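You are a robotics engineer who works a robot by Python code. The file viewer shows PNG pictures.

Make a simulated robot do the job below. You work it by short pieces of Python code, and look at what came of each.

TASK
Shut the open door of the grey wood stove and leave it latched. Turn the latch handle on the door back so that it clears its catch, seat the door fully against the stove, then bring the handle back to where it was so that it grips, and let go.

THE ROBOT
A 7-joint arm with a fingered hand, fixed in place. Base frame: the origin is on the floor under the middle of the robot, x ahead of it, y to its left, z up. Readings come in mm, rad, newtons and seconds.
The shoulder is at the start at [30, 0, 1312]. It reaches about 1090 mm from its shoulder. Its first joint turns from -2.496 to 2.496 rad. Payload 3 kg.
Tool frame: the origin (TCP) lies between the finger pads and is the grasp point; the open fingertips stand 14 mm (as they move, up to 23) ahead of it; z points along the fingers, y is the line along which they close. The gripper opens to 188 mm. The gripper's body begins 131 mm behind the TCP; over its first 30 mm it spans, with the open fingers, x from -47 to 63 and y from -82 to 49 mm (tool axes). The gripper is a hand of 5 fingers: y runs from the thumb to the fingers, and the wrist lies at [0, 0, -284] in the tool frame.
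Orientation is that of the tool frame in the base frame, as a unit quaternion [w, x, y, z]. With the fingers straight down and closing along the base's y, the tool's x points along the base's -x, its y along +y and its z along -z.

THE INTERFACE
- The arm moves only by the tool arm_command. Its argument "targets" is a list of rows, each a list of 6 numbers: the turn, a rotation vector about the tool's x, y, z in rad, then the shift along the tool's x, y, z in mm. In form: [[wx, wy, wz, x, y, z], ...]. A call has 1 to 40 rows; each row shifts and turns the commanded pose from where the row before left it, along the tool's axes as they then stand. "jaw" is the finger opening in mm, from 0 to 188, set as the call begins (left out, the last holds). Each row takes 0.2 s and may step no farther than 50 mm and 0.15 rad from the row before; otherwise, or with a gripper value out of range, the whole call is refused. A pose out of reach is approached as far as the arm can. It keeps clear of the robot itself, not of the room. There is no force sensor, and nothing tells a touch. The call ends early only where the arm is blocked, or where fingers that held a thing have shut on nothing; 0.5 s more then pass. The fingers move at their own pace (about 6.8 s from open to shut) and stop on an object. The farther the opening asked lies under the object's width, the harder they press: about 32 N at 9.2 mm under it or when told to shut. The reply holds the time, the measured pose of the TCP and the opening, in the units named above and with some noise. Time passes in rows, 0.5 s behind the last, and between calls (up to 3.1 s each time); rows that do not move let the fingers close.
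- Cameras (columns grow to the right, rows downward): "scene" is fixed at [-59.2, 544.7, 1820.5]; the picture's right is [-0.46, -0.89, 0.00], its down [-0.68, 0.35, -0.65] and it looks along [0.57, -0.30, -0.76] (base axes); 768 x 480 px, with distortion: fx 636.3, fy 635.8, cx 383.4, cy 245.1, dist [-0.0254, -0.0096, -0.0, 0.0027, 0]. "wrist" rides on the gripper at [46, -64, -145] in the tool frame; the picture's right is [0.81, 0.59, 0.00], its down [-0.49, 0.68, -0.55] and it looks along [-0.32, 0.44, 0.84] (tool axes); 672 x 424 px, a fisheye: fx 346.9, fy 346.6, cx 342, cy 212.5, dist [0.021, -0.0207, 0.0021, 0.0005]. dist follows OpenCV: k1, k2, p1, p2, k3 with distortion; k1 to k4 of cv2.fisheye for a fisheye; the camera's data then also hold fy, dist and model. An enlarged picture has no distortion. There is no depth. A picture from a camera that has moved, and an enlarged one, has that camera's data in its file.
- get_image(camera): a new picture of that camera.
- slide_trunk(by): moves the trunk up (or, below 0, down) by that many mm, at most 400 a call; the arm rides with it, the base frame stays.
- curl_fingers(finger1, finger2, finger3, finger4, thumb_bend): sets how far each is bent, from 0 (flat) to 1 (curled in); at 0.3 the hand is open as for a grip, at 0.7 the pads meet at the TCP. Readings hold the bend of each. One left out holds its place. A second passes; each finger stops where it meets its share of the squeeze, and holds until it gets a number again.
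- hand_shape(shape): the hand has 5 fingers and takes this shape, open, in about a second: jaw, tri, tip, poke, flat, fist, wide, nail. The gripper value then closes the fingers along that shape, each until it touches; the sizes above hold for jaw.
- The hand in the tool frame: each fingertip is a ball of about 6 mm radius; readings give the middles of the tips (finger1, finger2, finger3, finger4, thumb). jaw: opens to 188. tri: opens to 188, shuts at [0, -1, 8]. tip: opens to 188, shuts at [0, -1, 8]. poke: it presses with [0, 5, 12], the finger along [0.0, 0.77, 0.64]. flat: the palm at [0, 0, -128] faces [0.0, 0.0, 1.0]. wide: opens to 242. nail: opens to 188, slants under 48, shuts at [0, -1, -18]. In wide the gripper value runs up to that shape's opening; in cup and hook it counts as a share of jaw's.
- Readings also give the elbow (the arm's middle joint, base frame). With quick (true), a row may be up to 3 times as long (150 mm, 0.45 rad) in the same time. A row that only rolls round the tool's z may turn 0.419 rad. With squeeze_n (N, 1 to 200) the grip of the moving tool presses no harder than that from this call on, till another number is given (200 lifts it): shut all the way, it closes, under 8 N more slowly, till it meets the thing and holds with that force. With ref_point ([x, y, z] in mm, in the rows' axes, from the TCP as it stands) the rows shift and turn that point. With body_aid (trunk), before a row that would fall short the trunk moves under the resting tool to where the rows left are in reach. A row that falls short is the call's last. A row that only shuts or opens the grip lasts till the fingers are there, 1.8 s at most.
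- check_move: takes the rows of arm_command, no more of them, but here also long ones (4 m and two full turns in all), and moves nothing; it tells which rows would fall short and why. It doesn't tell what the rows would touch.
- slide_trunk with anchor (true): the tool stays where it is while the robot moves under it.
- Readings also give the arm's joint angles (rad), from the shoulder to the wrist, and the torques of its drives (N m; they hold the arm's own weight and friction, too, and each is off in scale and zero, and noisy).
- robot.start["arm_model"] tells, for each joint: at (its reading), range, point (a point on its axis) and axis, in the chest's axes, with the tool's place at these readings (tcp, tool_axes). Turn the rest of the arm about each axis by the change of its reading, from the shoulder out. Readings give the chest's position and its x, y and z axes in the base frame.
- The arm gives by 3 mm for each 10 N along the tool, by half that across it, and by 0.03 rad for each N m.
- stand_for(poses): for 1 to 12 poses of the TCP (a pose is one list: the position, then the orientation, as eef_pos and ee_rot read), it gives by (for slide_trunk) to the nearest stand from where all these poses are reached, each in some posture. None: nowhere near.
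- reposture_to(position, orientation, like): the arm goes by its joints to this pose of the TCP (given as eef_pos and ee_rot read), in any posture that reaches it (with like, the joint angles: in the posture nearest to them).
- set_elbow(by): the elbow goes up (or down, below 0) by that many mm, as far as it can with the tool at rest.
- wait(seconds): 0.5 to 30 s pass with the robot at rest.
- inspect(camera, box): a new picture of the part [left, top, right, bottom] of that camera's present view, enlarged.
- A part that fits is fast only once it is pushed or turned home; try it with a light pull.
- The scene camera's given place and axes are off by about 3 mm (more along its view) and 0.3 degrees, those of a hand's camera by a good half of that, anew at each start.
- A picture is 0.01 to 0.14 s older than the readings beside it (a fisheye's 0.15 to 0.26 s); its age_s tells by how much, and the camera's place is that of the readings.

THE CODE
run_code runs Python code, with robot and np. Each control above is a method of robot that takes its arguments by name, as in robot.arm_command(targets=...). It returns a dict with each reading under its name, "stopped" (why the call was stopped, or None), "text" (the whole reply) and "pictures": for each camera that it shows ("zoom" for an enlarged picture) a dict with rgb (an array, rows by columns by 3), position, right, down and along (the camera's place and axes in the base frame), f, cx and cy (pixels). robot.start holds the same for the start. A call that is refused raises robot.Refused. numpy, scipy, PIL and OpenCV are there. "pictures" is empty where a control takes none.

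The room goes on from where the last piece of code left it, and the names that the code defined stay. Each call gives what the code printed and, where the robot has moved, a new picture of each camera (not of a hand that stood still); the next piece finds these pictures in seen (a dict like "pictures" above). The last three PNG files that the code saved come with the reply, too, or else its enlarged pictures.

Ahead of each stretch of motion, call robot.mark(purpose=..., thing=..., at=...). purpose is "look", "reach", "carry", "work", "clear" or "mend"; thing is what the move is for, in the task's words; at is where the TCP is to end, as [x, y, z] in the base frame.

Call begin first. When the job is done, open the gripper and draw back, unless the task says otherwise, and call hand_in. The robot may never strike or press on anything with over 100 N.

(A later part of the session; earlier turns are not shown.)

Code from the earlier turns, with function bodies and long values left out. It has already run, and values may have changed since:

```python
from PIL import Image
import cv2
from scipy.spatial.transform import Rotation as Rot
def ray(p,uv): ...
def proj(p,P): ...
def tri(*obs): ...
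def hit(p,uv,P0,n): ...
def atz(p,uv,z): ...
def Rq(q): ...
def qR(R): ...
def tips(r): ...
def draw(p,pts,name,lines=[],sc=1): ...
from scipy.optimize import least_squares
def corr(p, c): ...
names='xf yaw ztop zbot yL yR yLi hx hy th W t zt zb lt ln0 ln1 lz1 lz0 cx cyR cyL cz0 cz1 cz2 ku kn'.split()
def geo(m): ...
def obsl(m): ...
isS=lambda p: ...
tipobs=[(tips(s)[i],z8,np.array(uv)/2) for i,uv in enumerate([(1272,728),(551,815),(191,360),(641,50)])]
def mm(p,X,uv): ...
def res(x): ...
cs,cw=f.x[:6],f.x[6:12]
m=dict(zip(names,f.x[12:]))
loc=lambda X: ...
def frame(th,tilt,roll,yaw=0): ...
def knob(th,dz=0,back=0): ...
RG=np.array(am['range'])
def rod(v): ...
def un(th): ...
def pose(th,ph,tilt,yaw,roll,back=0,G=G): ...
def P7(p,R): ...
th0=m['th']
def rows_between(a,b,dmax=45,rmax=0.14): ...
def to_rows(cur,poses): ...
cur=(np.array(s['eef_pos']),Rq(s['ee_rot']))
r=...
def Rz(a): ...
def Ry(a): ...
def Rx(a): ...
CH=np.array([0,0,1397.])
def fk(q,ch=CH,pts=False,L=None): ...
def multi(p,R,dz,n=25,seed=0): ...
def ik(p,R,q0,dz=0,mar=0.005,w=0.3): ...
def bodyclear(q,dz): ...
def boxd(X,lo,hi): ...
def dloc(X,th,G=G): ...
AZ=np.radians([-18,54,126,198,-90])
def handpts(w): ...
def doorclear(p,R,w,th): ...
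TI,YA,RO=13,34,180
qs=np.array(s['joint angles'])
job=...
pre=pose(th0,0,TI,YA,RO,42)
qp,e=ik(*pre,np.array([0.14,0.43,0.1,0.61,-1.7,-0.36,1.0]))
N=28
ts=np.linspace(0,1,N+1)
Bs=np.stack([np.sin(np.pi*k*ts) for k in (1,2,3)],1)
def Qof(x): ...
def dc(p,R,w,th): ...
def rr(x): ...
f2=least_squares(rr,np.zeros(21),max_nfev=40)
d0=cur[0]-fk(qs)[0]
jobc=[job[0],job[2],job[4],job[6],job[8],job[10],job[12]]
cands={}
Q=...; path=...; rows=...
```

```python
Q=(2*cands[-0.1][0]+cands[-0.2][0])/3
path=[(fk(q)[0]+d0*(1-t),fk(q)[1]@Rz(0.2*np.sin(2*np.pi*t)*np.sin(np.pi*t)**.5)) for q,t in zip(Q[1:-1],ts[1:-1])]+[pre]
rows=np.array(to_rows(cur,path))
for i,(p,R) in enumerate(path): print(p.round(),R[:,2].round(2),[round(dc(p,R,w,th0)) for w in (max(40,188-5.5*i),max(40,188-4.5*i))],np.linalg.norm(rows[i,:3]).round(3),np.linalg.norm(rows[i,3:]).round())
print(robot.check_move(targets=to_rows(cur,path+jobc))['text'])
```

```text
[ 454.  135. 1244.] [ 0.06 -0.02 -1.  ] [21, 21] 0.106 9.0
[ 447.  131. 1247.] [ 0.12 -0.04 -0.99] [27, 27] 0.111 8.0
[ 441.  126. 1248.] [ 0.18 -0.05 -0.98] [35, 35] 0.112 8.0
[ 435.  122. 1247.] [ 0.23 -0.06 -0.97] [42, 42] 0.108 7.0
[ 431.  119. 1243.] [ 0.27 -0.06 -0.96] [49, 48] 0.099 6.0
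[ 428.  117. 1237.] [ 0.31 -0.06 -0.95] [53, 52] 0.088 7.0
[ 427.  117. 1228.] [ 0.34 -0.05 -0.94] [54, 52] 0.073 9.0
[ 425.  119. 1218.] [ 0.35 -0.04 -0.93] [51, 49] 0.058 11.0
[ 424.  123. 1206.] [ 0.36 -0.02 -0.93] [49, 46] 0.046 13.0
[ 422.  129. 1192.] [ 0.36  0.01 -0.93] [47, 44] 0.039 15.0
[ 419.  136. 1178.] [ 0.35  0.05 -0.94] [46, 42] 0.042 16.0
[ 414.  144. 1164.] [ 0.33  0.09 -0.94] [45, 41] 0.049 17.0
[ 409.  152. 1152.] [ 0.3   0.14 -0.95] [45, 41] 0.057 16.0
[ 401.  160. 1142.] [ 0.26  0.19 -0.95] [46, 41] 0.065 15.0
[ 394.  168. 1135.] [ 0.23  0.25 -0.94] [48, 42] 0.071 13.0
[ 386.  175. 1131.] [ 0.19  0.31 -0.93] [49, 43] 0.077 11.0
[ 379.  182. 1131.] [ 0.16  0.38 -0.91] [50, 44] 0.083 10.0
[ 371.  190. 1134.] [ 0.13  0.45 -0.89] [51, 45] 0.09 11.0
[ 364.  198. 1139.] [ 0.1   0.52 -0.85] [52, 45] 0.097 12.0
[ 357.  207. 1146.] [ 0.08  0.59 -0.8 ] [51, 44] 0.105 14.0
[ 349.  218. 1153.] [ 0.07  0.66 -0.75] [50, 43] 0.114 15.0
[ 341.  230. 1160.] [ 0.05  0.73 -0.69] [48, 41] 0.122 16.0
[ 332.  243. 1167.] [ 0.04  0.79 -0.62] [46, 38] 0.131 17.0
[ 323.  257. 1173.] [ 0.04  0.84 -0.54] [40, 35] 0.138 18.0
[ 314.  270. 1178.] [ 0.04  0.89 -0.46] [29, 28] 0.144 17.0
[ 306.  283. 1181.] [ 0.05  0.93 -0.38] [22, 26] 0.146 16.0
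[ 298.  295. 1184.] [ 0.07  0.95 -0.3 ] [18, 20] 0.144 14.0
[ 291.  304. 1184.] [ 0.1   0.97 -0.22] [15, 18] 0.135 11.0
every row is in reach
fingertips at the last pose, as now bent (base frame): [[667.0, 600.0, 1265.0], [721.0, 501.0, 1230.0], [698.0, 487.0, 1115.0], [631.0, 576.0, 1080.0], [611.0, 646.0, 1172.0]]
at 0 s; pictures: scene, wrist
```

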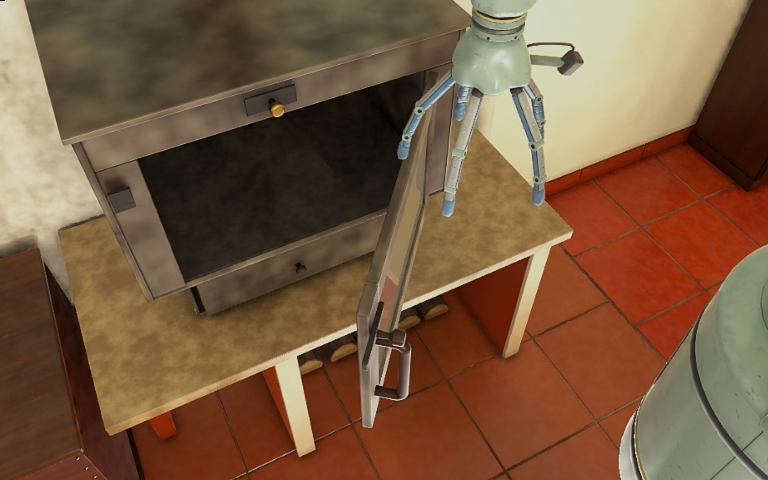

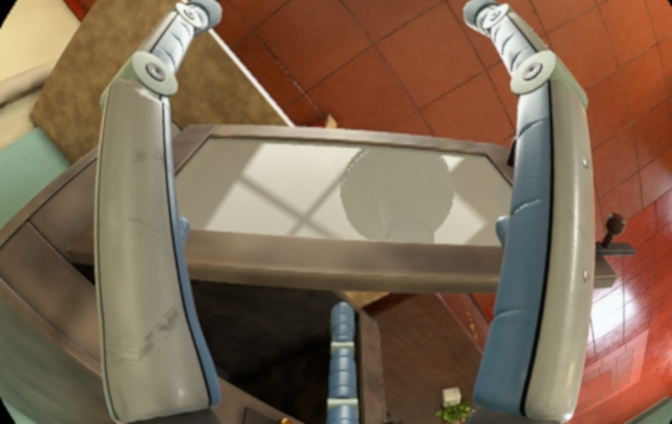

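```python
def mix(a,b,t): return (a[0]+(b[0]-a[0])*t,a[1]@rod(Rot.from_matrix(a[1].T@b[1]).as_rotvec()*t))
path=path[:-1]+[mix(path[-2],pre,.65),pre]
cmd=cur
def go(poses,**kw):
    global cmd,r
    r=robot.arm_command(targets=to_rows(cmd,poses),**kw);cmd=poses[-1]
    print(r['text']);print('err',np.array(r['eef_pos'])-cmd[0],Rot.from_matrix(Rq(r['ee_rot'])@cmd[1].T).as_rotvec())
    return r
robot.mark(purpose='reach',thing='latch handle on the stove door',at=[float(v) for v in job[0][0]])
r1=go(path,jaw=40)
```

```text
t: 6.2
eef_pos: [291.6, 305.2, 1183.4]
ee_rot: [-0.417, 0.582, 0.523, 0.461]
gripper_width: 39.5
shape: jaw
bend: [0.61, 0.61, 0.62, 0.61, 0.61]
fingertips: [[24.8, -8.0, 8.0], [15.2, 20.4, 8.7], [-15.0, 21.8, 8.5], [-24.9, -8.2, 8.3], [-0.1, -25.5, 8.4]]
joint angles: [0.113, 0.449, 0.637, 0.625, 0.518, 0.157, -1.754]
joint torques: [0.95, -7.99, -1.12, 6.72, -0.36, 0.78, -0.1]
elbow: [256.2, -166.1, 1374.4]
joints allow a turn about the tool's z of: [5.061, -1.222]
trunk travel left (down, up): [-421.0, 69.0]
chest position: [-1.7, 0.3, 1396.6]
chest axes: [[1.0, 0.0, -0.0001], [0.0, 1.0, -0.0002], [0.0001, 0.0002, 1.0]]
err [ 0.215  0.731 -1.048] [-0.001  0.003 -0.001]
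at 6 s; pictures: scene, wrist
```

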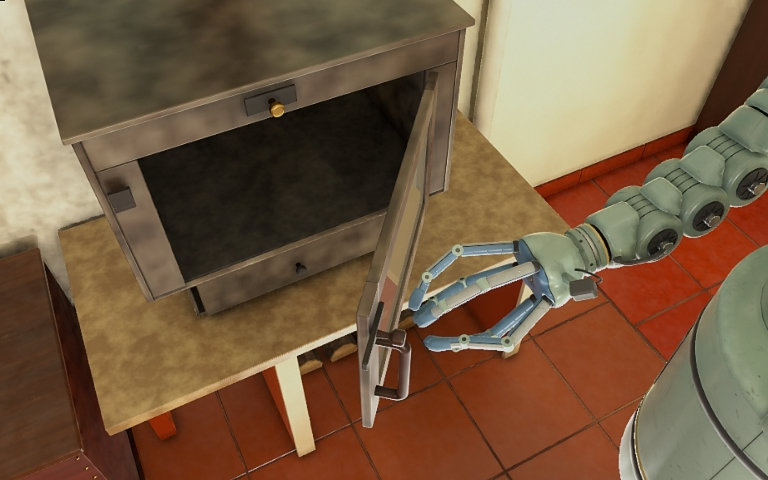

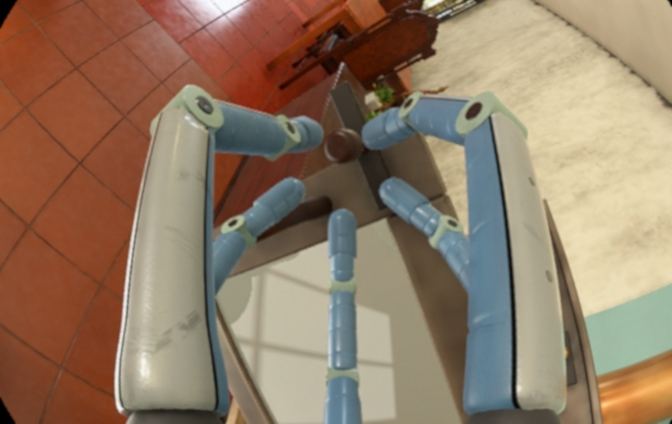

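```python
S1,W1=seen['scene'],seen['wrist']
print(robot.check_move(targets=to_rows(cmd,job))['text'])
a1=robot.inspect(camera='scene',box=[350,280,460,370])['pictures']['zoom']
b1=robot.inspect(camera='wrist',box=[270,55,450,235])['pictures']['zoom']
a2=robot.inspect(camera='scene',box=[405,50,475,110])['pictures']['zoom']
Image.fromarray(a1['rgb']).resize((1536,960),Image.BICUBIC).save('a.png');Image.fromarray(b1['rgb']).resize((1344,1344),Image.BICUBIC).save('b.png');Image.fromarray(a2['rgb']).save('c.png')
```

```text
would fall short: row 10, 11, 12, 13, 14 (row 10: joint 5 at its end (1 is at the shoulder); short by 52.0 mm and 0.105 rad; another posture of the arm reaches the last pose; with body_aid the robot looks for a place from which the rows are in reach)
fingertips at the last pose, as now bent (base frame): [[584.0, 519.0, 1218.0], [598.0, 493.0, 1209.0], [592.0, 490.0, 1179.0], [575.0, 513.0, 1170.0], [570.0, 531.0, 1194.0]]
at 6 s; pictures: scene, wrist, a.png, b.png, c.png
```

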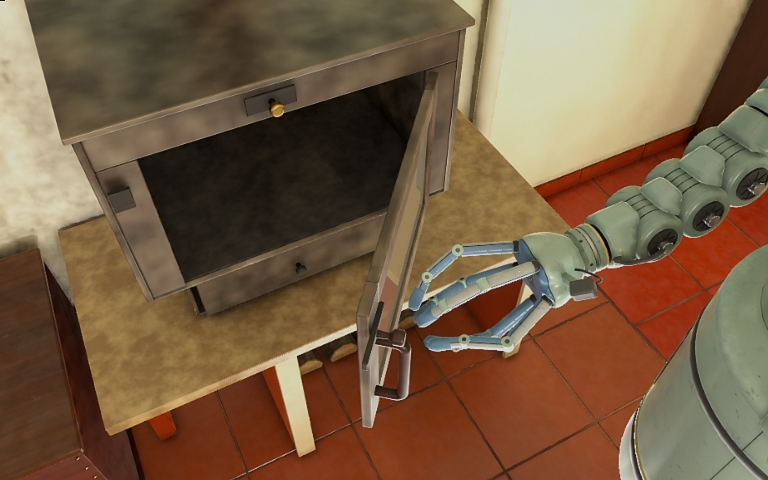

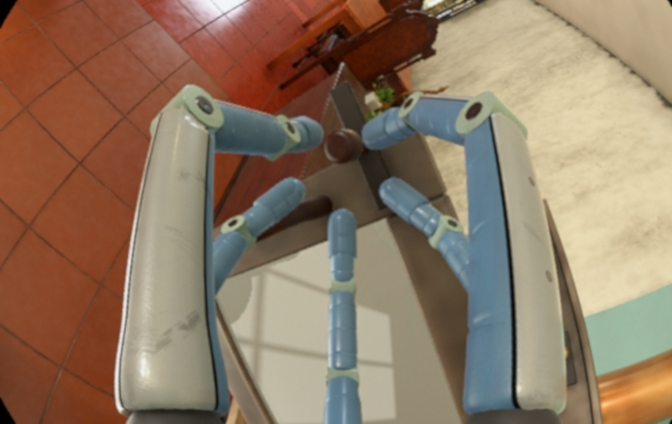

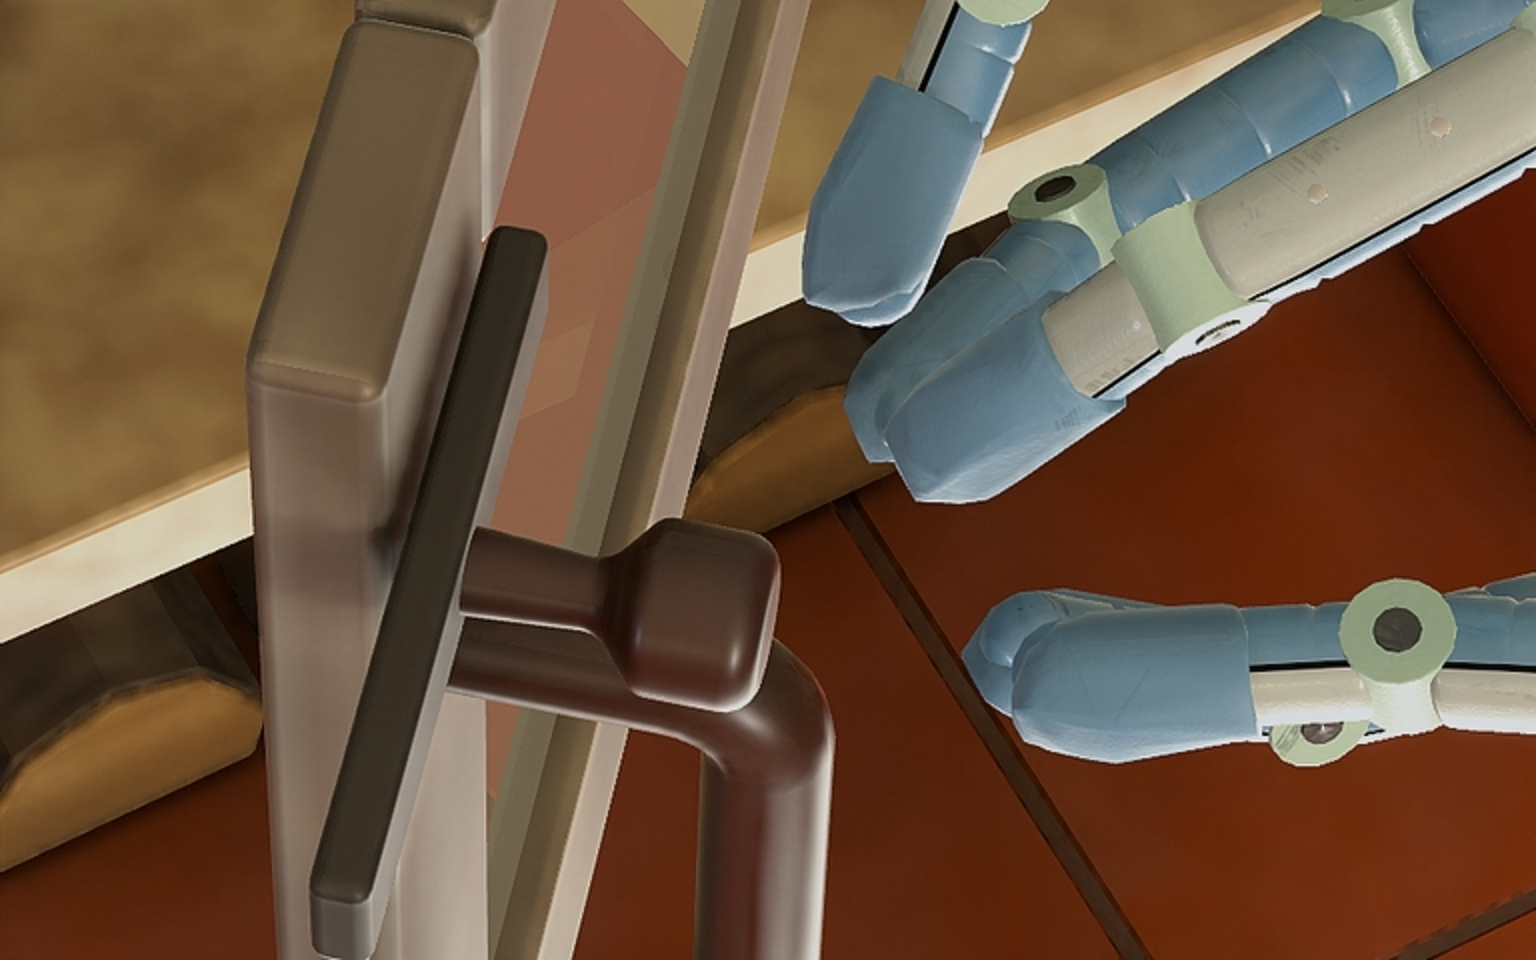

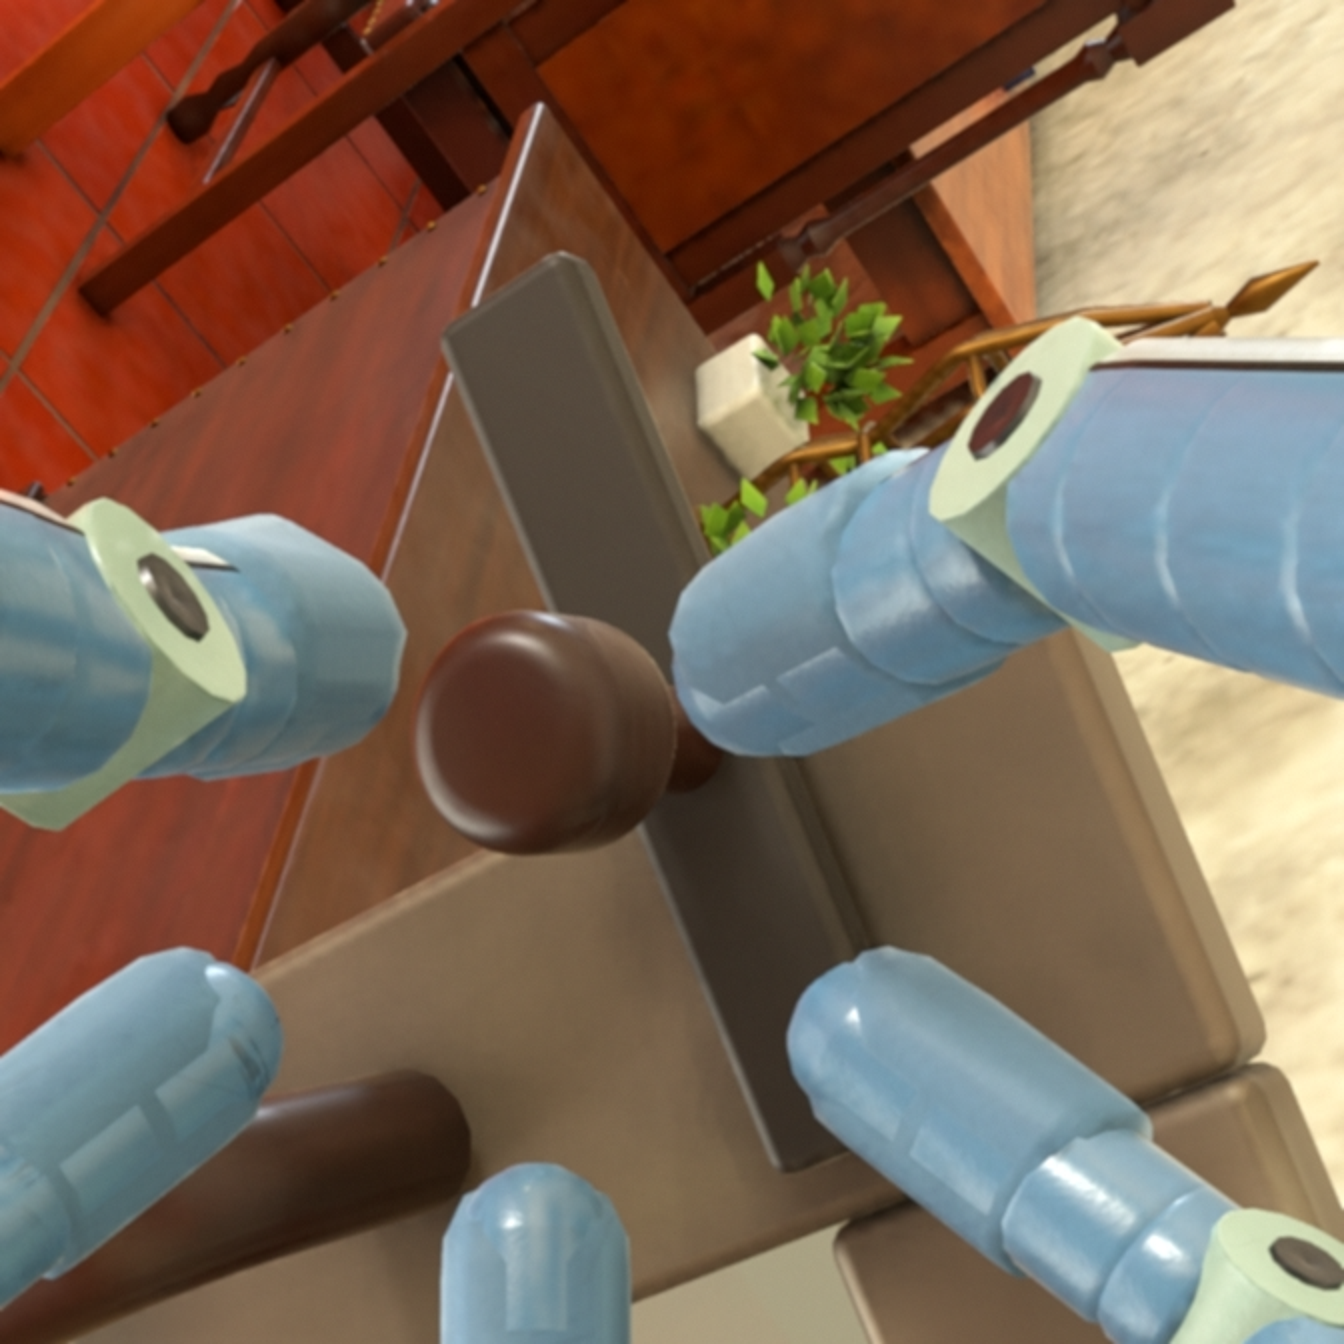

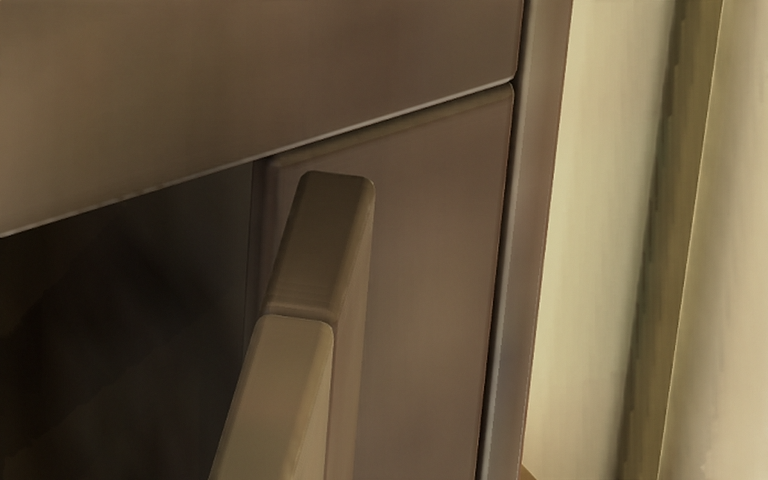

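```python
def ik3(p,R,q0,q3,dz=0):
    ch=CH+[0,0,dz]
    def full(x): return np.r_[x[:2],q3,x[2:]]
    def r_(x):
        a,b=fk(full(x),ch);return np.r_[a-p,300*cv2.Rodrigues(R.T@b)[0][:,0]]
    f=least_squares(r_,np.delete(q0,2),max_nfev=80);return full(f.x),np.linalg.norm(f.fun)
qn=np.array(r1['joint angles']);print(fk(qn)[0])
for q3 in (0.62,0.4,0.2,0,-0.2,-0.4,-0.6):
    print('q3',q3);q=qn.copy()
    for a in np.linspace(qn[2],q3,8): q,e=ik3(*pre,q,a)
    last=pre
    for i,ps in enumerate(job):
        for pp in rows_between(last,ps,20,.08): q,e=ik3(*pp,q,q3)
        last=ps
        if i in (0,2,4,6,8,10,12,13): print('   ',i,q,round(e,1))
```

```text
[ 289.653  304.832 1181.605]
q3 0.62
    0 [-0.09   0.451  0.62   0.614  0.903  0.197 -2.028] 0.0
    2 [-0.523  0.558  0.62   0.46   0.891  0.548 -1.299] 0.0
    4 [-0.864  0.549  0.62   0.469  1.428  0.596 -1.338] 0.0
    6 [-1.278  0.541  0.62   0.42   2.123  0.62  -1.078] 0.0
    8 [-2.095  0.831  0.62   0.178  3.462  0.361 -0.31 ] 1.8
    10 [-1.792  1.038  0.62  -0.143  5.042  0.148 -1.521] 30.6
    12 [-1.818  0.843  0.62  -0.037  4.23  -0.016 -1.757] 0.0
    13 [-1.482  0.401  0.62   0.368  6.046 -0.346 -5.005] 0.0
q3 0.4
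    0 [-0.046  0.444  0.4    0.613  1.299  0.289 -2.205] 0.0
    2 [-0.269  0.559  0.4    0.484  1.066  0.538 -1.425] 0.0
    4 [-0.607  0.549  0.4    0.493  1.576  0.611 -1.458] 0.0
    6 [-0.96   0.532  0.4    0.459  2.205  0.647 -1.216] 0.0
    8 [-1.304  0.566  0.4    0.34   2.86   0.554 -0.874] 0.0
    10 [-1.519  0.762  0.4    0.048  3.588  0.275 -0.851] 0.0
    12 [-1.389  0.542  0.4    0.206  3.153  0.212 -1.537] 0.0
    13 [-1.221  0.404  0.4    0.421  3.081  0.394 -1.822] 0.0
q3 0.2
    0 [-0.008  0.436  0.2    0.614  1.547  0.381 -2.225] 0.0
    2 [-0.075  0.558  0.2    0.495  1.26   0.55  -1.499] 0.0
    4 [-0.416  0.547  0.2    0.505  1.759  0.637 -1.505] 0.0
    6 [-0.752  0.528  0.2    0.478  2.382  0.673 -1.237] 0.0
    8 [-1.009  0.546  0.2    0.377  2.945  0.585 -0.97 ] 0.0
    10 [-1.132  0.633  0.2    0.184  3.337  0.403 -0.97 ] 0.0
    12 [-1.084  0.507  0.2    0.265  3.3    0.264 -1.676] 0.0
    13 [-1.045  0.408  0.2    0.441  3.269  0.411 -1.723] 0.0
q3 0
    0 [ 0.021  0.424  0.     0.617  1.766  0.476 -2.171] 0.0
    2 [ 0.103  0.556  0.     0.5    1.468  0.573 -1.527] 0.0
    4 [-0.25   0.543  0.     0.512  1.979  0.669 -1.492] 0.0
    6 [-0.584  0.524  0.     0.487  2.626  0.696 -1.184] 0.0
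    8 [-0.768  0.542  0.     0.387  3.098  0.594 -0.998] 0.0
    10 [-0.811  0.612  0.     0.213  3.369  0.436 -1.098] 0.0
    12 [-0.826  0.5    0.     0.281  3.473  0.282 -1.737] 0.0
    13 [-0.889  0.41   0.     0.446  3.469  0.408 -1.613] 0.0
q3 -0.2
    0 [ 0.031  0.409 -0.2    0.623  1.999  0.574 -2.057] 0.0
    2 [ 0.276  0.551 -0.2    0.498  1.685  0.601 -1.505] 0.0
    4 [-0.104  0.536 -0.2    0.516  2.24   0.701 -1.418] 0.0
    6 [-0.436  0.522 -0.2    0.487  2.913  0.705 -1.079] 0.0
    8 [-0.527  0.547 -0.2    0.376  3.252  0.584 -1.024] 0.0
    10 [-0.491  0.628 -0.2    0.192  3.409  0.429 -1.248] 0.0
    12 [-0.568  0.506 -0.2    0.267  3.663  0.278 -1.824] 0.0
    13 [-0.73   0.41  -0.2    0.438  3.671  0.388 -1.524] 0.0
q3 -0.4
    0 [-0.003  0.393 -0.4    0.639  2.298  0.678 -1.867] 0.0
    2 [ 0.452  0.545 -0.4    0.491  1.91   0.626 -1.433] 0.0
    4 [ 0.018  0.526 -0.4    0.517  2.554  0.729 -1.278] 0.0
    6 [-0.267  0.523 -0.4    0.473  3.178  0.69  -0.983] 0.0
    8 [-0.232  0.567 -0.4    0.339  3.337  0.55  -1.114] 0.0
    10 [-0.098  0.739 -0.4    0.077  3.254  0.348 -1.531] 0.0
    12 [-0.267  0.536 -0.4    0.214  3.867  0.26  -2.042] 0.0
    13 [-0.546  0.409 -0.4    0.416  3.872  0.355 -1.487] 0.0
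q3 -0.6
    0 [-0.18   0.405 -0.6    0.691  2.872  0.81  -1.476] 0.0
    2 [ 0.653  0.54  -0.6    0.475  2.131  0.637 -1.318] 0.0
    4 [ 0.131  0.518 -0.6    0.513  2.911  0.74  -1.089] 0.0
    6 [ 0.007  0.534 -0.6    0.431  3.302  0.64  -1.   ] 0.0
    8 [ 0.366  0.73  -0.6    0.214  2.993  0.413 -1.507] 0.0
    10 [ 0.207  1.008 -0.6   -0.115  2.407  0.156 -1.537] 27.0
    12 [-0.094  0.953 -0.6   -0.228  4.688  0.089 -4.212] 0.0
    13 [-0.676  1.039 -0.6   -0.522  5.766  0.192 -5.457] 0.0
at 6 s; pictures: none, as the robot has not moved
```

```python
def handpts(w):
    r=w/2+6;P=[];Rr=[]
    for a in AZ:
        e=np.array([np.cos(a),np.sin(a),0])
        for rr_,z,k in ((r,8.4,7),(r+9,-3,9),(r+20,-20,10),(r+40,-55,12),(58,-100,12),(42,-140,14)): P.append(e*rr_+[0,0,z]);Rr.append(k)
    P+=[[0,0,-160],[0,0,-230],[52,-72,-155]];Rr+=[55,45,30]
    return np.array(P),np.array(Rr)
pn,Rn=fk(qn)
for q5t in (0.3,0,-0.4,-0.8,-1.2):
    def r_(x):
        q=np.r_[x[:4],q5t,-0.05,x[4]];p,R=fk(q)
        c=[dc(*fk(qn+(q-qn)*t),40,th0) for t in (.33,.66,1)]
        return np.r_[p-pn,200*cv2.Rodrigues(Rn.T@R)[0][:,0],10*np.maximum(24-np.array(c),0)]
    f=least_squares(r_,[.1,.45,.6,.62,-1.75+.5-q5t],bounds=([-2,-.4,-.6,0,-2.9],[2,.63,.615,.63,2.9]))
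    q=np.r_[f.x[:4],q5t,-0.05,f.x[4]];print(q)
    for t in (.25,.5,.75,1):
        p,R=fk(qn+(q-qn)*t);print('   ',p,R[:,2],round(dc(p,R,40,th0)),round(bodyclear(qn+(q-qn)*t,0)))
```

```text
[-0.266  0.278  0.451  0.63   0.3   -0.05  -0.65 ]
    [ 252.44   307.617 1149.701] [-0.076  0.914 -0.398] 16 130
    [ 240.071  294.935 1118.532] [-0.16   0.802 -0.575] 24 145
    [ 255.598  277.474 1096.9  ] [-0.144  0.668 -0.73 ] 21 161
    [ 295.755  265.85  1093.141] [-0.036  0.548 -0.836] 24 179
[-0.146  0.343  0.571  0.629  0.    -0.05  -0.878]
    [ 257.832  303.653 1146.973] [-0.038  0.926 -0.376] 17 123
    [ 249.348  291.292 1112.427] [-0.099  0.843 -0.529] 22 134
    [ 265.63   276.027 1085.571] [-0.081  0.745 -0.662] 21 146
    [ 303.544  265.878 1073.512] [ 0.009  0.659 -0.752] 24 158
[-0.13   0.301  0.531  0.63  -0.4   -0.05  -0.168]
    [ 251.396  300.717 1150.209] [-0.071  0.92  -0.386] 22 127
    [ 251.363  283.069 1117.277] [-0.118  0.822 -0.556] 26 141
    [ 288.007  268.653 1100.486] [-0.048  0.728 -0.684] 21 159
    [ 347.248  271.265 1113.559] [ 0.101  0.679 -0.727] 24 176
[-0.062  0.348  0.602  0.63  -0.8   -0.05  -0.199]
    [ 246.758  297.884 1146.43 ] [-0.068  0.924 -0.376] 28 120
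    [ 247.839  278.208 1107.82 ] [-0.101  0.837 -0.538] 33 131
    [ 289.122  264.482 1088.091] [-0.012  0.762 -0.647] 24 145
    [ 351.088  270.631 1103.507] [ 0.143  0.741 -0.656] 23 158
[-0.03   0.356  0.602  0.629 -1.2   -0.05   0.193]
    [ 236.94   294.475 1143.317] [-0.093  0.92  -0.381] 36 118
    [ 239.882  269.875 1099.794] [-0.118  0.824 -0.553] 43 128
    [ 288.923  257.296 1082.865] [-0.005  0.76  -0.65 ] 32 143
    [ 350.403  272.533 1110.811] [ 0.148  0.773 -0.617] 23 155
at 6 s; pictures: none, as the robot has not moved
```

```python
def pose2(th,ph,tilt,yaw,roll,back=0,follow=1.0,G=G):
    p,R=pose(th,ph,tilt,yaw,roll,0,G);R0=pose(th,0,tilt,yaw,roll,0,G)[1]
    w=Rot.from_matrix(R0.T@R).as_rotvec();R=R0@rod(w*[follow,follow,1])
    return p-back*R[:,2],R
for tilt,yaw,fo in ((20,40,1),(20,45,1),(20,50,1),(25,45,1),(30,40,1),(13,40,0),(13,45,0),(20,40,0),(20,45,0),(25,35,0),(30,35,0),(30,40,0)):
    J=[pose2(th0,0,tilt,yaw,RO,7,fo),pose2(th0,.7,tilt,yaw,RO,7,fo)]+[pose2(t,.7,tilt,yaw,RO,7,fo) for t in np.linspace(th0,-.02,9)[1:]]+[pose2(-.02,0,tilt,yaw,RO,7,fo),pose2(-.02,0,tilt,yaw,RO,100,fo)]
    q=qn.copy();last=pre;o=[]
    for i,ps in enumerate(J):
        for pp in rows_between(last,ps,20,.08): q,e=ik3(*pp,q,max(.25,q[2]-.03))
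        last=ps;o.append(q[4])
    print(tilt,yaw,fo,np.array(o[-5:]),robot.check_move(targets=to_rows(cmd,J))['text'].split('\n')[0][:130])
```

```text
20 40 1 [2.588 2.806 3.003 3.009 3.042] would fall short: row 10, 11, 12 (row 10: joint 5 at its end (1 is at the shoulder); short by 32.0 mm and 0.07 rad; another postur
20 45 1 [2.495 2.714 2.913 2.778 2.844] would fall short: row 10 (row 10: joint 5 at its end (1 is at the shoulder); short by 12.0 mm and 0.035 rad; another posture of th
20 50 1 [2.419 2.636 2.837 2.546 2.638] every row is in reach
25 45 1 [2.385 2.589 2.773 2.723 2.884] every row is in reach
30 40 1 [2.39  2.578 2.747 3.009 3.19 ] would fall short: row 12 (row 12: the arm would meet the robot's body; short by 58.0 mm and 0.0 rad; another posture of the arm re
13 40 0 [2.67  2.835 2.994 3.014 2.991] every row is in reach
13 45 0 [2.501 2.658 2.801 2.82  2.802] every row is in reach
20 40 0 [2.703 2.851 3.003 3.009 3.042] every row is in reach
20 45 0 [2.518 2.652 2.772 2.778 2.844] every row is in reach
25 35 0 [2.92  3.083 3.303 3.304 3.309] would fall short: row 1, 2, 3, 4, 10, 11, 12 (row 1: joint 3, 4 at its end (1 is at the shoulder); short by 25.0 mm and 0.157 rad;
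30 35 0 [2.968 3.147 3.473 3.46  3.429] would fall short: row 1, 2, 3, 4, 5, 9, 10, 11, 12 (row 1: joint 3, 4 at its end (1 is at the shoulder); short by 28.0 mm and 0.24
30 40 0 [2.747 2.876 3.041 3.009 3.19 ] would fall short: row 12 (row 12: the arm would meet the robot's body; short by 55.0 mm and 0.0 rad; another posture of the arm re
at 6 s; pictures: scene, wrist
```

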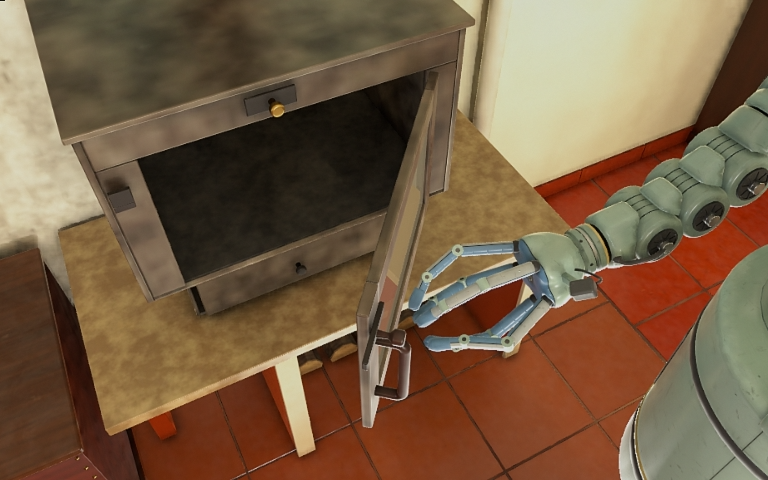

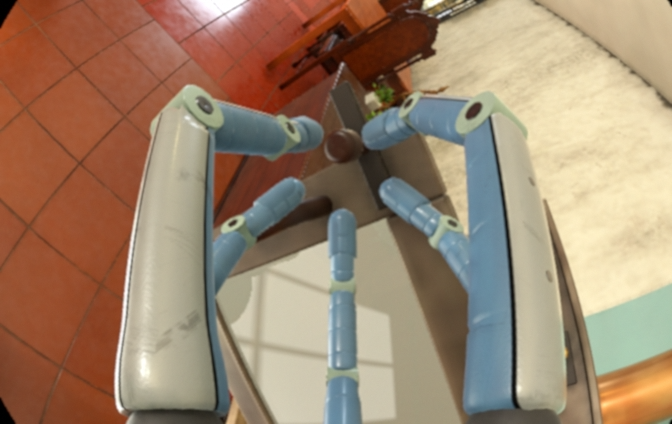

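```python
h=lambda u,v:((u-.5)/2,(v-.5)/2)
names2=names+['li','sw'];x1={**m,'li':444.,'sw':48.}
def obs2(m):
    F,D=geo(m);zc=(m['lz0']+m['lz1'])/2
    return obsl(m)+[
 (D(m['lt'],m['ln1'],m['lz0']),[(b1,h(441,328))]),
 (D(m['lt'],m['ln1'],m['lz1']),[(b1,h(558,250))]),
 (D(m['lt'],m['ln0'],m['lz1']),[(b1,h(588,262))]),
 (D(m['li'],m['ln1'],m['lz0']),[(b1,h(779,1177))]),
 (D(m['li'],m['ln1'],m['lz1']),[(a1,h(549,233))]),
 (D(m['li'],m['ln0'],m['lz1']),[(a1,h(494,224))]),
 (D(m['ku'],m['kn'],zc),[(b1,h(545,733)),(a1,h(700,614))]),
 (D(m['W']-m['sw'],m['t'],m['zt']),[(b1,h(1252,1062)),(a1,h(480,38))]),
 (D(m['W']-m['sw'],0,m['zt']),[(a1,h(352,22))]),
 (D(m['sw'],m['t'],m['zt']),[(a2,(335,321))]),
 (D(m['sw'],0,m['zt']),[(a2,(261,313))]),
 (F(m['yR'],m['ztop']),[(a2,(515,80))]),
 ]
T1=tips(r1)
tipobs2=tipobs+[(T1[i],b1,h(*uv)) for i,uv in enumerate([(765,660),(871,1033),(535,1246),(200,1033),(308,660)])]+[(T1[0],a1,h(937,450)),(T1[1],a1,h(864,265)),(T1[4],a1,h(1062,686))]
def res2(x):
    cs,cw,cw1=x[:6],x[6:12],x[12:18];m=dict(zip(names2,x[18:]))
    r=[cs[:3]/0.005,cs[3:]/np.array([3,3,6]),cw[:3]/0.005,cw[3:]/2,cw1[:3]/0.003,cw1[3:]/1]
    C=lambda p:corr(p,cs if isS(p) else (cw+cw1 if p is b1 else cw))
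    for X,ob in obs2(m):
        for p,uv in ob: r.append(mm(C(p),X,uv)/0.6)
    for X,p,uv in tipobs2: r.append(mm(C(p),X,uv)/1.0)
    return np.concatenate(r)
f=least_squares(res2,np.r_[cs,cw,np.zeros(6),[x1[k] for k in names2]],x_scale='jac',loss='soft_l1')
cs,cw,cw1=f.x[:6],f.x[6:12],f.x[12:18];m2=dict(zip(names2,f.x[18:]))
sd=np.sqrt(np.diag(np.linalg.inv(f.jac.T@f.jac)));k_=[57.3,57.3,57.3,1,1,1]
print(cs*k_,cw*k_,cw1*k_);print({k:(round(float(v),3),round(float(e),2)) for (k,v),e in zip(m2.items(),sd[18:])});print(f.fun.round(1))
F,D=geo(m2);K=D(m2['ku'],m2['kn'],(m2['lz0']+m2['lz1'])/2);print('knob',K,'planned',job[0][0],'in tool',Rq(r1['ee_rot']).T@(K-r1['eef_pos']))
```

```text
[ 0.02  -0.195 -0.386 -2.369 -2.485  8.408] [-0.086  0.075 -0.123 -0.149  2.077 -0.234] [ 0.039 -0.036 -0.103 -0.217 -1.413  0.742]
{'xf': (710.923, 1.93), 'yaw': (-0.002, 0.0), 'ztop': (1206.57, 1.09), 'zbot': (906.524, 2.28), 'yL': (605.598, 1.68), 'yR': (14.674, 1.51), 'yLi': (548.362, 1.6), 'hx': (699.628, 1.69), 'hy': (72.342, 1.21), 'th': (0.877, 0.0), 'W': (486.331, 1.9), 't': (14.333, 0.4), 'zt': (1210.2, 0.78), 'zb': (910.51, 2.4), 'lt': (531.59, 2.08), 'ln0': (17.286, 0.59), 'ln1': (23.247, 0.52), 'lz1': (1183.875, 0.72), 'lz0': (1169.658, 0.8), 'cx': (38.074, 0.7), 'cyR': (571.671, 1.5), 'cyL': (600.902, 1.58), 'cz0': (1155.789, 1.09), 'cz1': (1165.989, 1.07), 'cz2': (1191.645, 1.03), 'ku': (485.572, 1.95), 'kn': (49.601, 0.57), 'li': (444.123, 1.82), 'sw': (48.379, 0.61)}
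[ 0.1 -0.7 -1.3 -0.8 -0.8  1.4 -0.3  0.3 -0.4 -0.1  1.  -0.1  0.2 -0.2
 -0.6 -0.2 -1.4  0.7  0.7  0.1 -1.5  0.3 -0.4 -0.1  2.5 -1.6  0.8 -0.6
 -0.2  0.1  0.7  0.2  0.1 -0.8  0.4 -0.1 -0.1 -0.5 -1.1 -0.5  0.7  0.7
 -1.5  0.3 -0.2  0.2  0.6 -1.2 -0.  -0.5 -0.2  0.1 -0.3 -0.5  0.2  0.
 -0.1  0.4  0.1  0.5 -0.1  0.7  0.7  0.   0.   0.3 -0.3  0.8  0.2  0.4
 -0.1  0.   3.3 -0.1  0.9 -0.4 -1.1  1.5  0.4  0.2 -0.3 -0.5 -0.2 -0.1
 -0.1 -5.9 -1.  -0.2 -0.  -3.4 -1.3 -0.2 -0.3  2.8  2.  -0.6  0.1  0.1
  0.1  1.   0.5 -0.7  0.3 -0.   0.4 -0.  -2.4  0.2  0.1 -0.2 -0.6 -0.1
 -0.9 -0.3  0.  -0.4  0.6  0.2 -0.6 -0.1 -1.1  1.1  0.4  0.1 -0.5  0.6
  0.1 -1.2  1.4  1.   0.7  1.9  0.1  0.6 -0.2 -0.9  0.2  0.1  0.9  0.7
 -0.4  1.   0.1  0.3 -0.4 -0.  -2.2  0.4  0.  -2.7  0.7  0.3]
knob [ 294.699  344.873 1176.767] planned [ 295.598  345.175 1175.   ] in tool [ 2.532 -1.021 40.25 ]
at 6 s; pictures: none, as the robot has not moved
```

```python
th0=m2['th'];u0,n0=un(th0);Hh=np.array([m2['hx'],m2['hy'],0])+n0*m2['t']/2
G2=dict(hx=Hh[0],hy=Hh[1],pu=455.,ku=m2['ku'],kn=m2['kn']-m2['t']/2,z=K[2]);print(G2)
PH=0.6
for tilt,yaw,fo in ((18,44,1),(20,45,1),(22,45,1),(20,47,1),(23,47,1),(20,49,1),(23,49,1),(20,46,.7)):
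    P_=lambda th,ph,b=7.5:pose2(th,ph,tilt,yaw,RO,b,fo,G2)
    J=[P_(th0,0),P_(th0,PH)]+[P_(t,PH) for t in np.linspace(th0,-.012,9)[1:]]+[P_(-.012,0),P_(-.012,0,60)]
    o=[]
    for q3 in (.2,.35):
        q=qn.copy();last=pre;Q=[]
        for i,ps in enumerate(J):
            for pp in rows_between(last,ps,20,.08): q,e=ik3(*pp,q,max(q3,q[2]-.03))
            last=ps;Q.append(q)
        Q=np.array(Q);o.append(np.r_[Q[-3:,4],Q[:,5].max(),Q[:,1].max()].round(2))
    print(tilt,yaw,fo,*o,robot.check_move(targets=to_rows(cmd,J))['text'].split('\n')[0][:100])
```

```text
{'hx': np.float64(695.0433659534106), 'hy': np.float64(66.83422377147319), 'pu': 455.0, 'ku': np.float64(485.57202508101074), 'kn': np.float64(42.43448122089913), 'z': np.float64(1176.7668114057965)}
18 44 1 [2.9  2.87 2.89 0.59 0.59] [2.89 2.7  2.75 0.58 0.62] every row is in reach
20 45 1 [2.83 2.81 2.85 0.57 0.58] [2.8  2.64 2.72 0.56 0.61] every row is in reach
22 45 1 [2.79 2.8  2.86 0.56 0.56] [2.74 2.61 2.72 0.54 0.59] every row is in reach
20 47 1 [2.79 2.73 2.77 0.57 0.58] [2.77 2.54 2.63 0.56 0.62] every row is in reach
23 47 1 [2.72 2.69 2.77 0.55 0.56] [2.68 2.49 2.63 0.53 0.59] every row is in reach
20 49 1 [2.75 2.64 2.69 0.57 0.59] [2.75 2.45 2.54 0.57 0.63] every row is in reach
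23 49 1 [2.68 2.59 2.68 0.55 0.57] [2.64 2.38 2.53 0.54 0.6 ] every row is in reach
20 46 0.7 [2.77 2.77 2.81 0.51 0.52] [2.67 2.59 2.67 0.49 0.54] every row is in reach
at 6 s; pictures: scene, wrist
```

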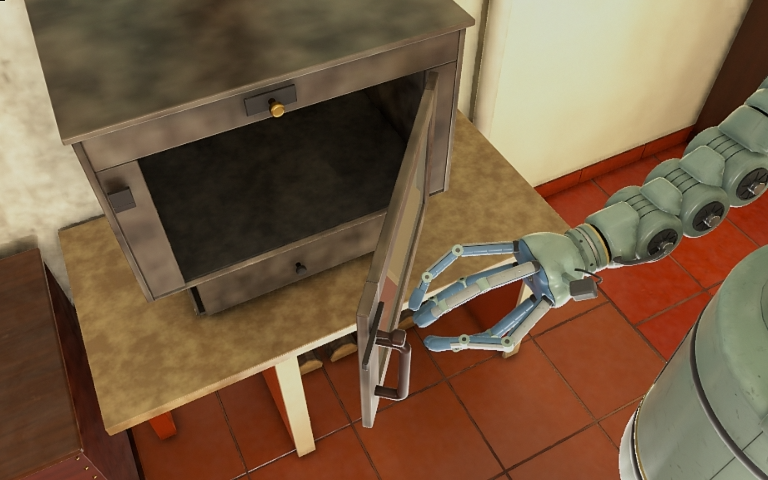

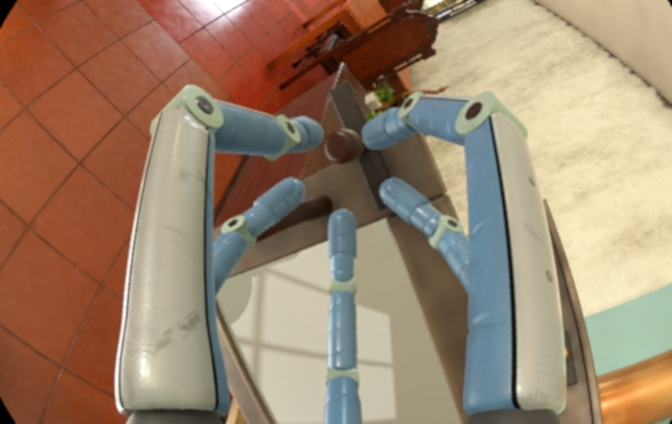

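```python
TI,YA,RO=20,46,163
P_=lambda th,ph,b=7.5,fo=1.0:pose2(th,ph,TI,YA,RO,b,fo,G2)
g=P_(th0,0);kin0=cmd[1].T@(K-cmd[0]);app=[]
for t in (.15,.4,.65,.87,1):
    R=mix(cmd,g,t)[1];app.append((K-R@(kin0*(1-t)+np.array([0,0,7.5])*t),R))
for p,R in app: print(doorclear(p,R,40,th0))
J=app+[P_(th0,PH)]+[P_(t,PH) for t in np.linspace(th0,-.012,9)[1:]]+[P_(-.012,0),P_(-.012,0,60)]
c=robot.check_move(targets=to_rows(cmd,J))['text'];print(c)
if c.startswith('every row'):
    robot.mark(purpose='reach',thing='latch handle on the stove door',at=[float(v) for v in g[0]])
    r2=go(app)
    kt=Rq(r2['ee_rot']).T@(K-r2['eef_pos']);print('knob in tool',kt)
    if r2['stopped'] is None and np.linalg.norm(kt-[0,0,7.5])<3:
        r3=go([cmd],jaw=0,squeeze_n=30)
a3=robot.inspect(camera='scene',box=[350,280,460,370])['pictures']['zoom']
b3=robot.inspect(camera='wrist',box=[260,70,460,270])['pictures']['zoom']
```

```text
[34.3, 29.0, 23.7]
[26.3, 21.8, 18.8]
[19.2, 13.4, 12.5]
[13.8, 6.6, 8.3]
[10.7, 2.9, 6.6]
every row is in reach
fingertips at the last pose, as now bent (base frame): [[618.0, 534.0, 1214.0], [639.0, 512.0, 1213.0], [639.0, 499.0, 1186.0], [617.0, 512.0, 1169.0], [604.0, 534.0, 1187.0]]
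t: 7.7
eef_pos: [295.5, 336.8, 1178.4]
ee_rot: [-0.367, 0.45, 0.683, 0.443]
gripper_width: 39.5
shape: jaw
bend: [0.61, 0.61, 0.62, 0.61, 0.62]
fingertips: [[24.8, -8.0, 8.0], [15.2, 20.4, 8.7], [-15.0, 21.8, 8.5], [-24.9, -8.2, 8.3], [-0.1, -25.5, 8.4]]
joint angles: [-0.176, 0.37, 0.501, 0.567, 0.775, 0.218, -1.873]
joint torques: [0.79, -11.11, -0.95, 3.99, -0.09, 0.95, -0.24]
elbow: [341.7, -87.2, 1449.0]
joints allow a turn about the tool's z of: [5.061, -1.222]
trunk travel left (down, up): [-421.0, 69.0]
chest position: [-1.9, -0.1, 1396.8]
chest axes: [[1.0, 0.0, 0.0001], [0.0, 1.0, 0.0002], [-0.0001, -0.0002, 1.0]]
err [ 0.037 -1.067 -0.932] [0.004 0.001 0.   ]
knob in tool [1.128 0.433 8.186]
t: 9.4
eef_pos: [294.6, 336.8, 1178.1]
ee_rot: [-0.367, 0.45, 0.684, 0.442]
gripper_width: 17.3
shape: jaw
bend: [0.67, 0.68, 0.67, 0.67, 0.66]
fingertips: [[12.4, -5.1, 7.0], [6.4, 10.4, 7.1], [-7.0, 10.3, 6.8], [-11.9, -5.0, 7.1], [1.0, -11.8, 5.1]]
joint angles: [-0.178, 0.37, 0.499, 0.565, 0.777, 0.22, -1.869]
joint torques: [0.38, -9.25, -1.47, 8.03, -0.25, 1.06, -0.12]
elbow: [342.3, -83.2, 1452.5]
joints allow a turn about the tool's z of: [5.061, -1.222]
trunk travel left (down, up): [-421.0, 69.0]
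chest position: [-1.6, 0.0, 1396.8]
chest axes: [[1.0, 0.0, -0.0001], [0.0, 1.0, 0.0001], [0.0001, -0.0001, 1.0]]
err [-0.863 -1.067 -1.232] [0.002 0.001 0.002]
at 9 s; pictures: scene, wrist, 219_zoom.png, 220_zoom.png
```

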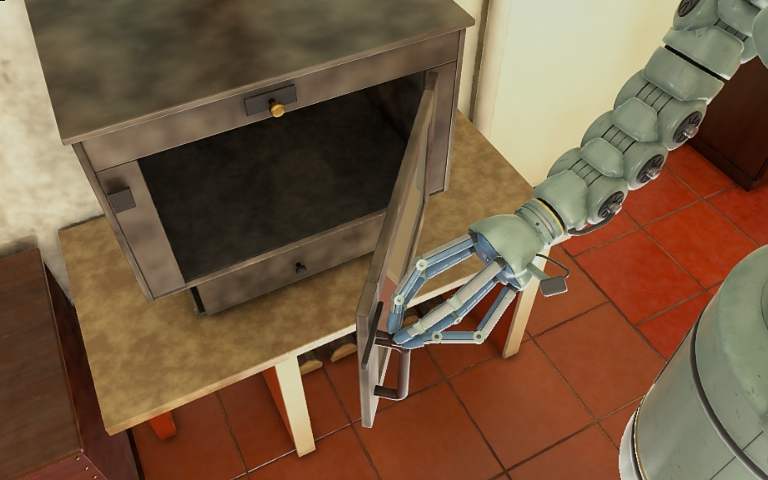

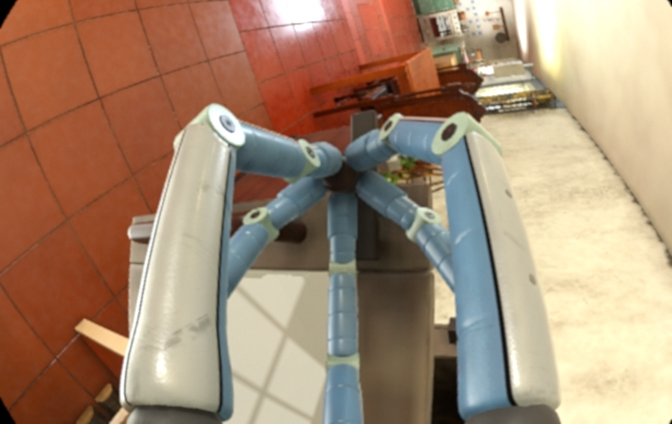

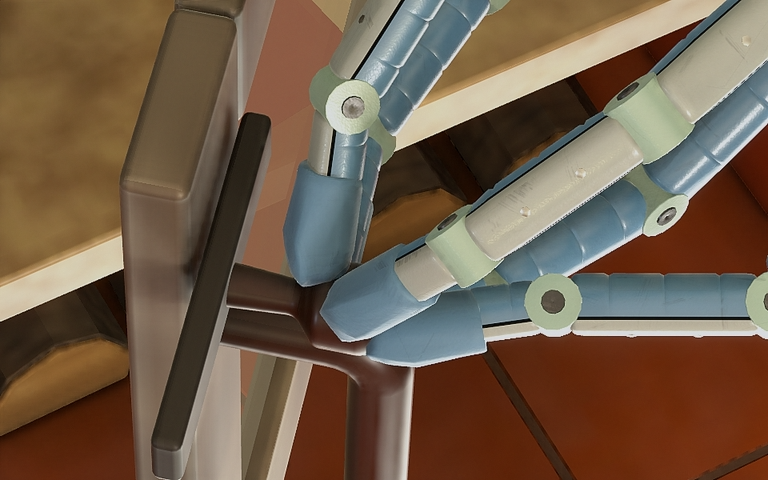

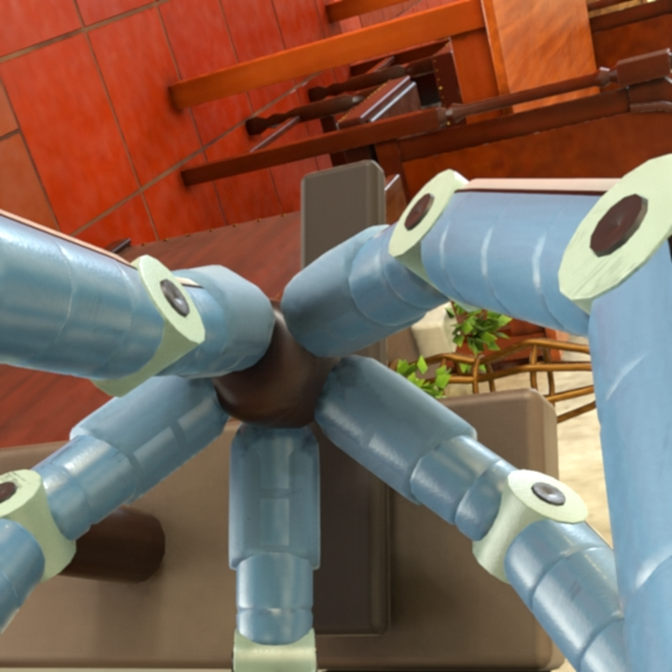

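```python
robot.mark(purpose='work',thing='latch handle: turn it back so that it clears its catch',at=[float(v) for v in P_(th0,PH)[0]])
r4=go([P_(th0,a) for a in (.05,.13,.22,.3)])
a4=robot.inspect(camera='scene',box=[350,280,460,370])['pictures']['zoom']
b4=robot.inspect(camera='wrist',box=[260,70,460,270])['pictures']['zoom']
```

```text
t: 10.7
eef_pos: [297.3, 335.4, 1184.7]
ee_rot: [-0.485, 0.46, 0.593, 0.45]
gripper_width: 17.3
shape: jaw
bend: [0.68, 0.68, 0.67, 0.67, 0.66]
fingertips: [[12.4, -5.1, 7.0], [6.4, 10.4, 7.1], [-7.0, 10.3, 6.8], [-11.9, -5.0, 7.1], [1.0, -11.8, 5.1]]
joint angles: [-0.234, 0.44, 0.433, 0.492, 0.824, 0.382, -1.698]
joint torques: [-0.48, -11.92, -2.82, 20.5, -1.59, 5.69, -0.17]
elbow: [370.3, -61.8, 1410.5]
joints allow a turn about the tool's z of: [4.887, -1.396]
trunk travel left (down, up): [-421.0, 69.0]
chest position: [-1.3, 0.1, 1396.8]
chest axes: [[1.0, 0.0, -0.0004], [0.0, 1.0, 0.0], [0.0004, 0.0, 1.0]]
err [ 0.379 -1.253 -2.054] [0.002 0.    0.005]
at 11 s; pictures: scene, wrist, 223_zoom.png, 224_zoom.png
```

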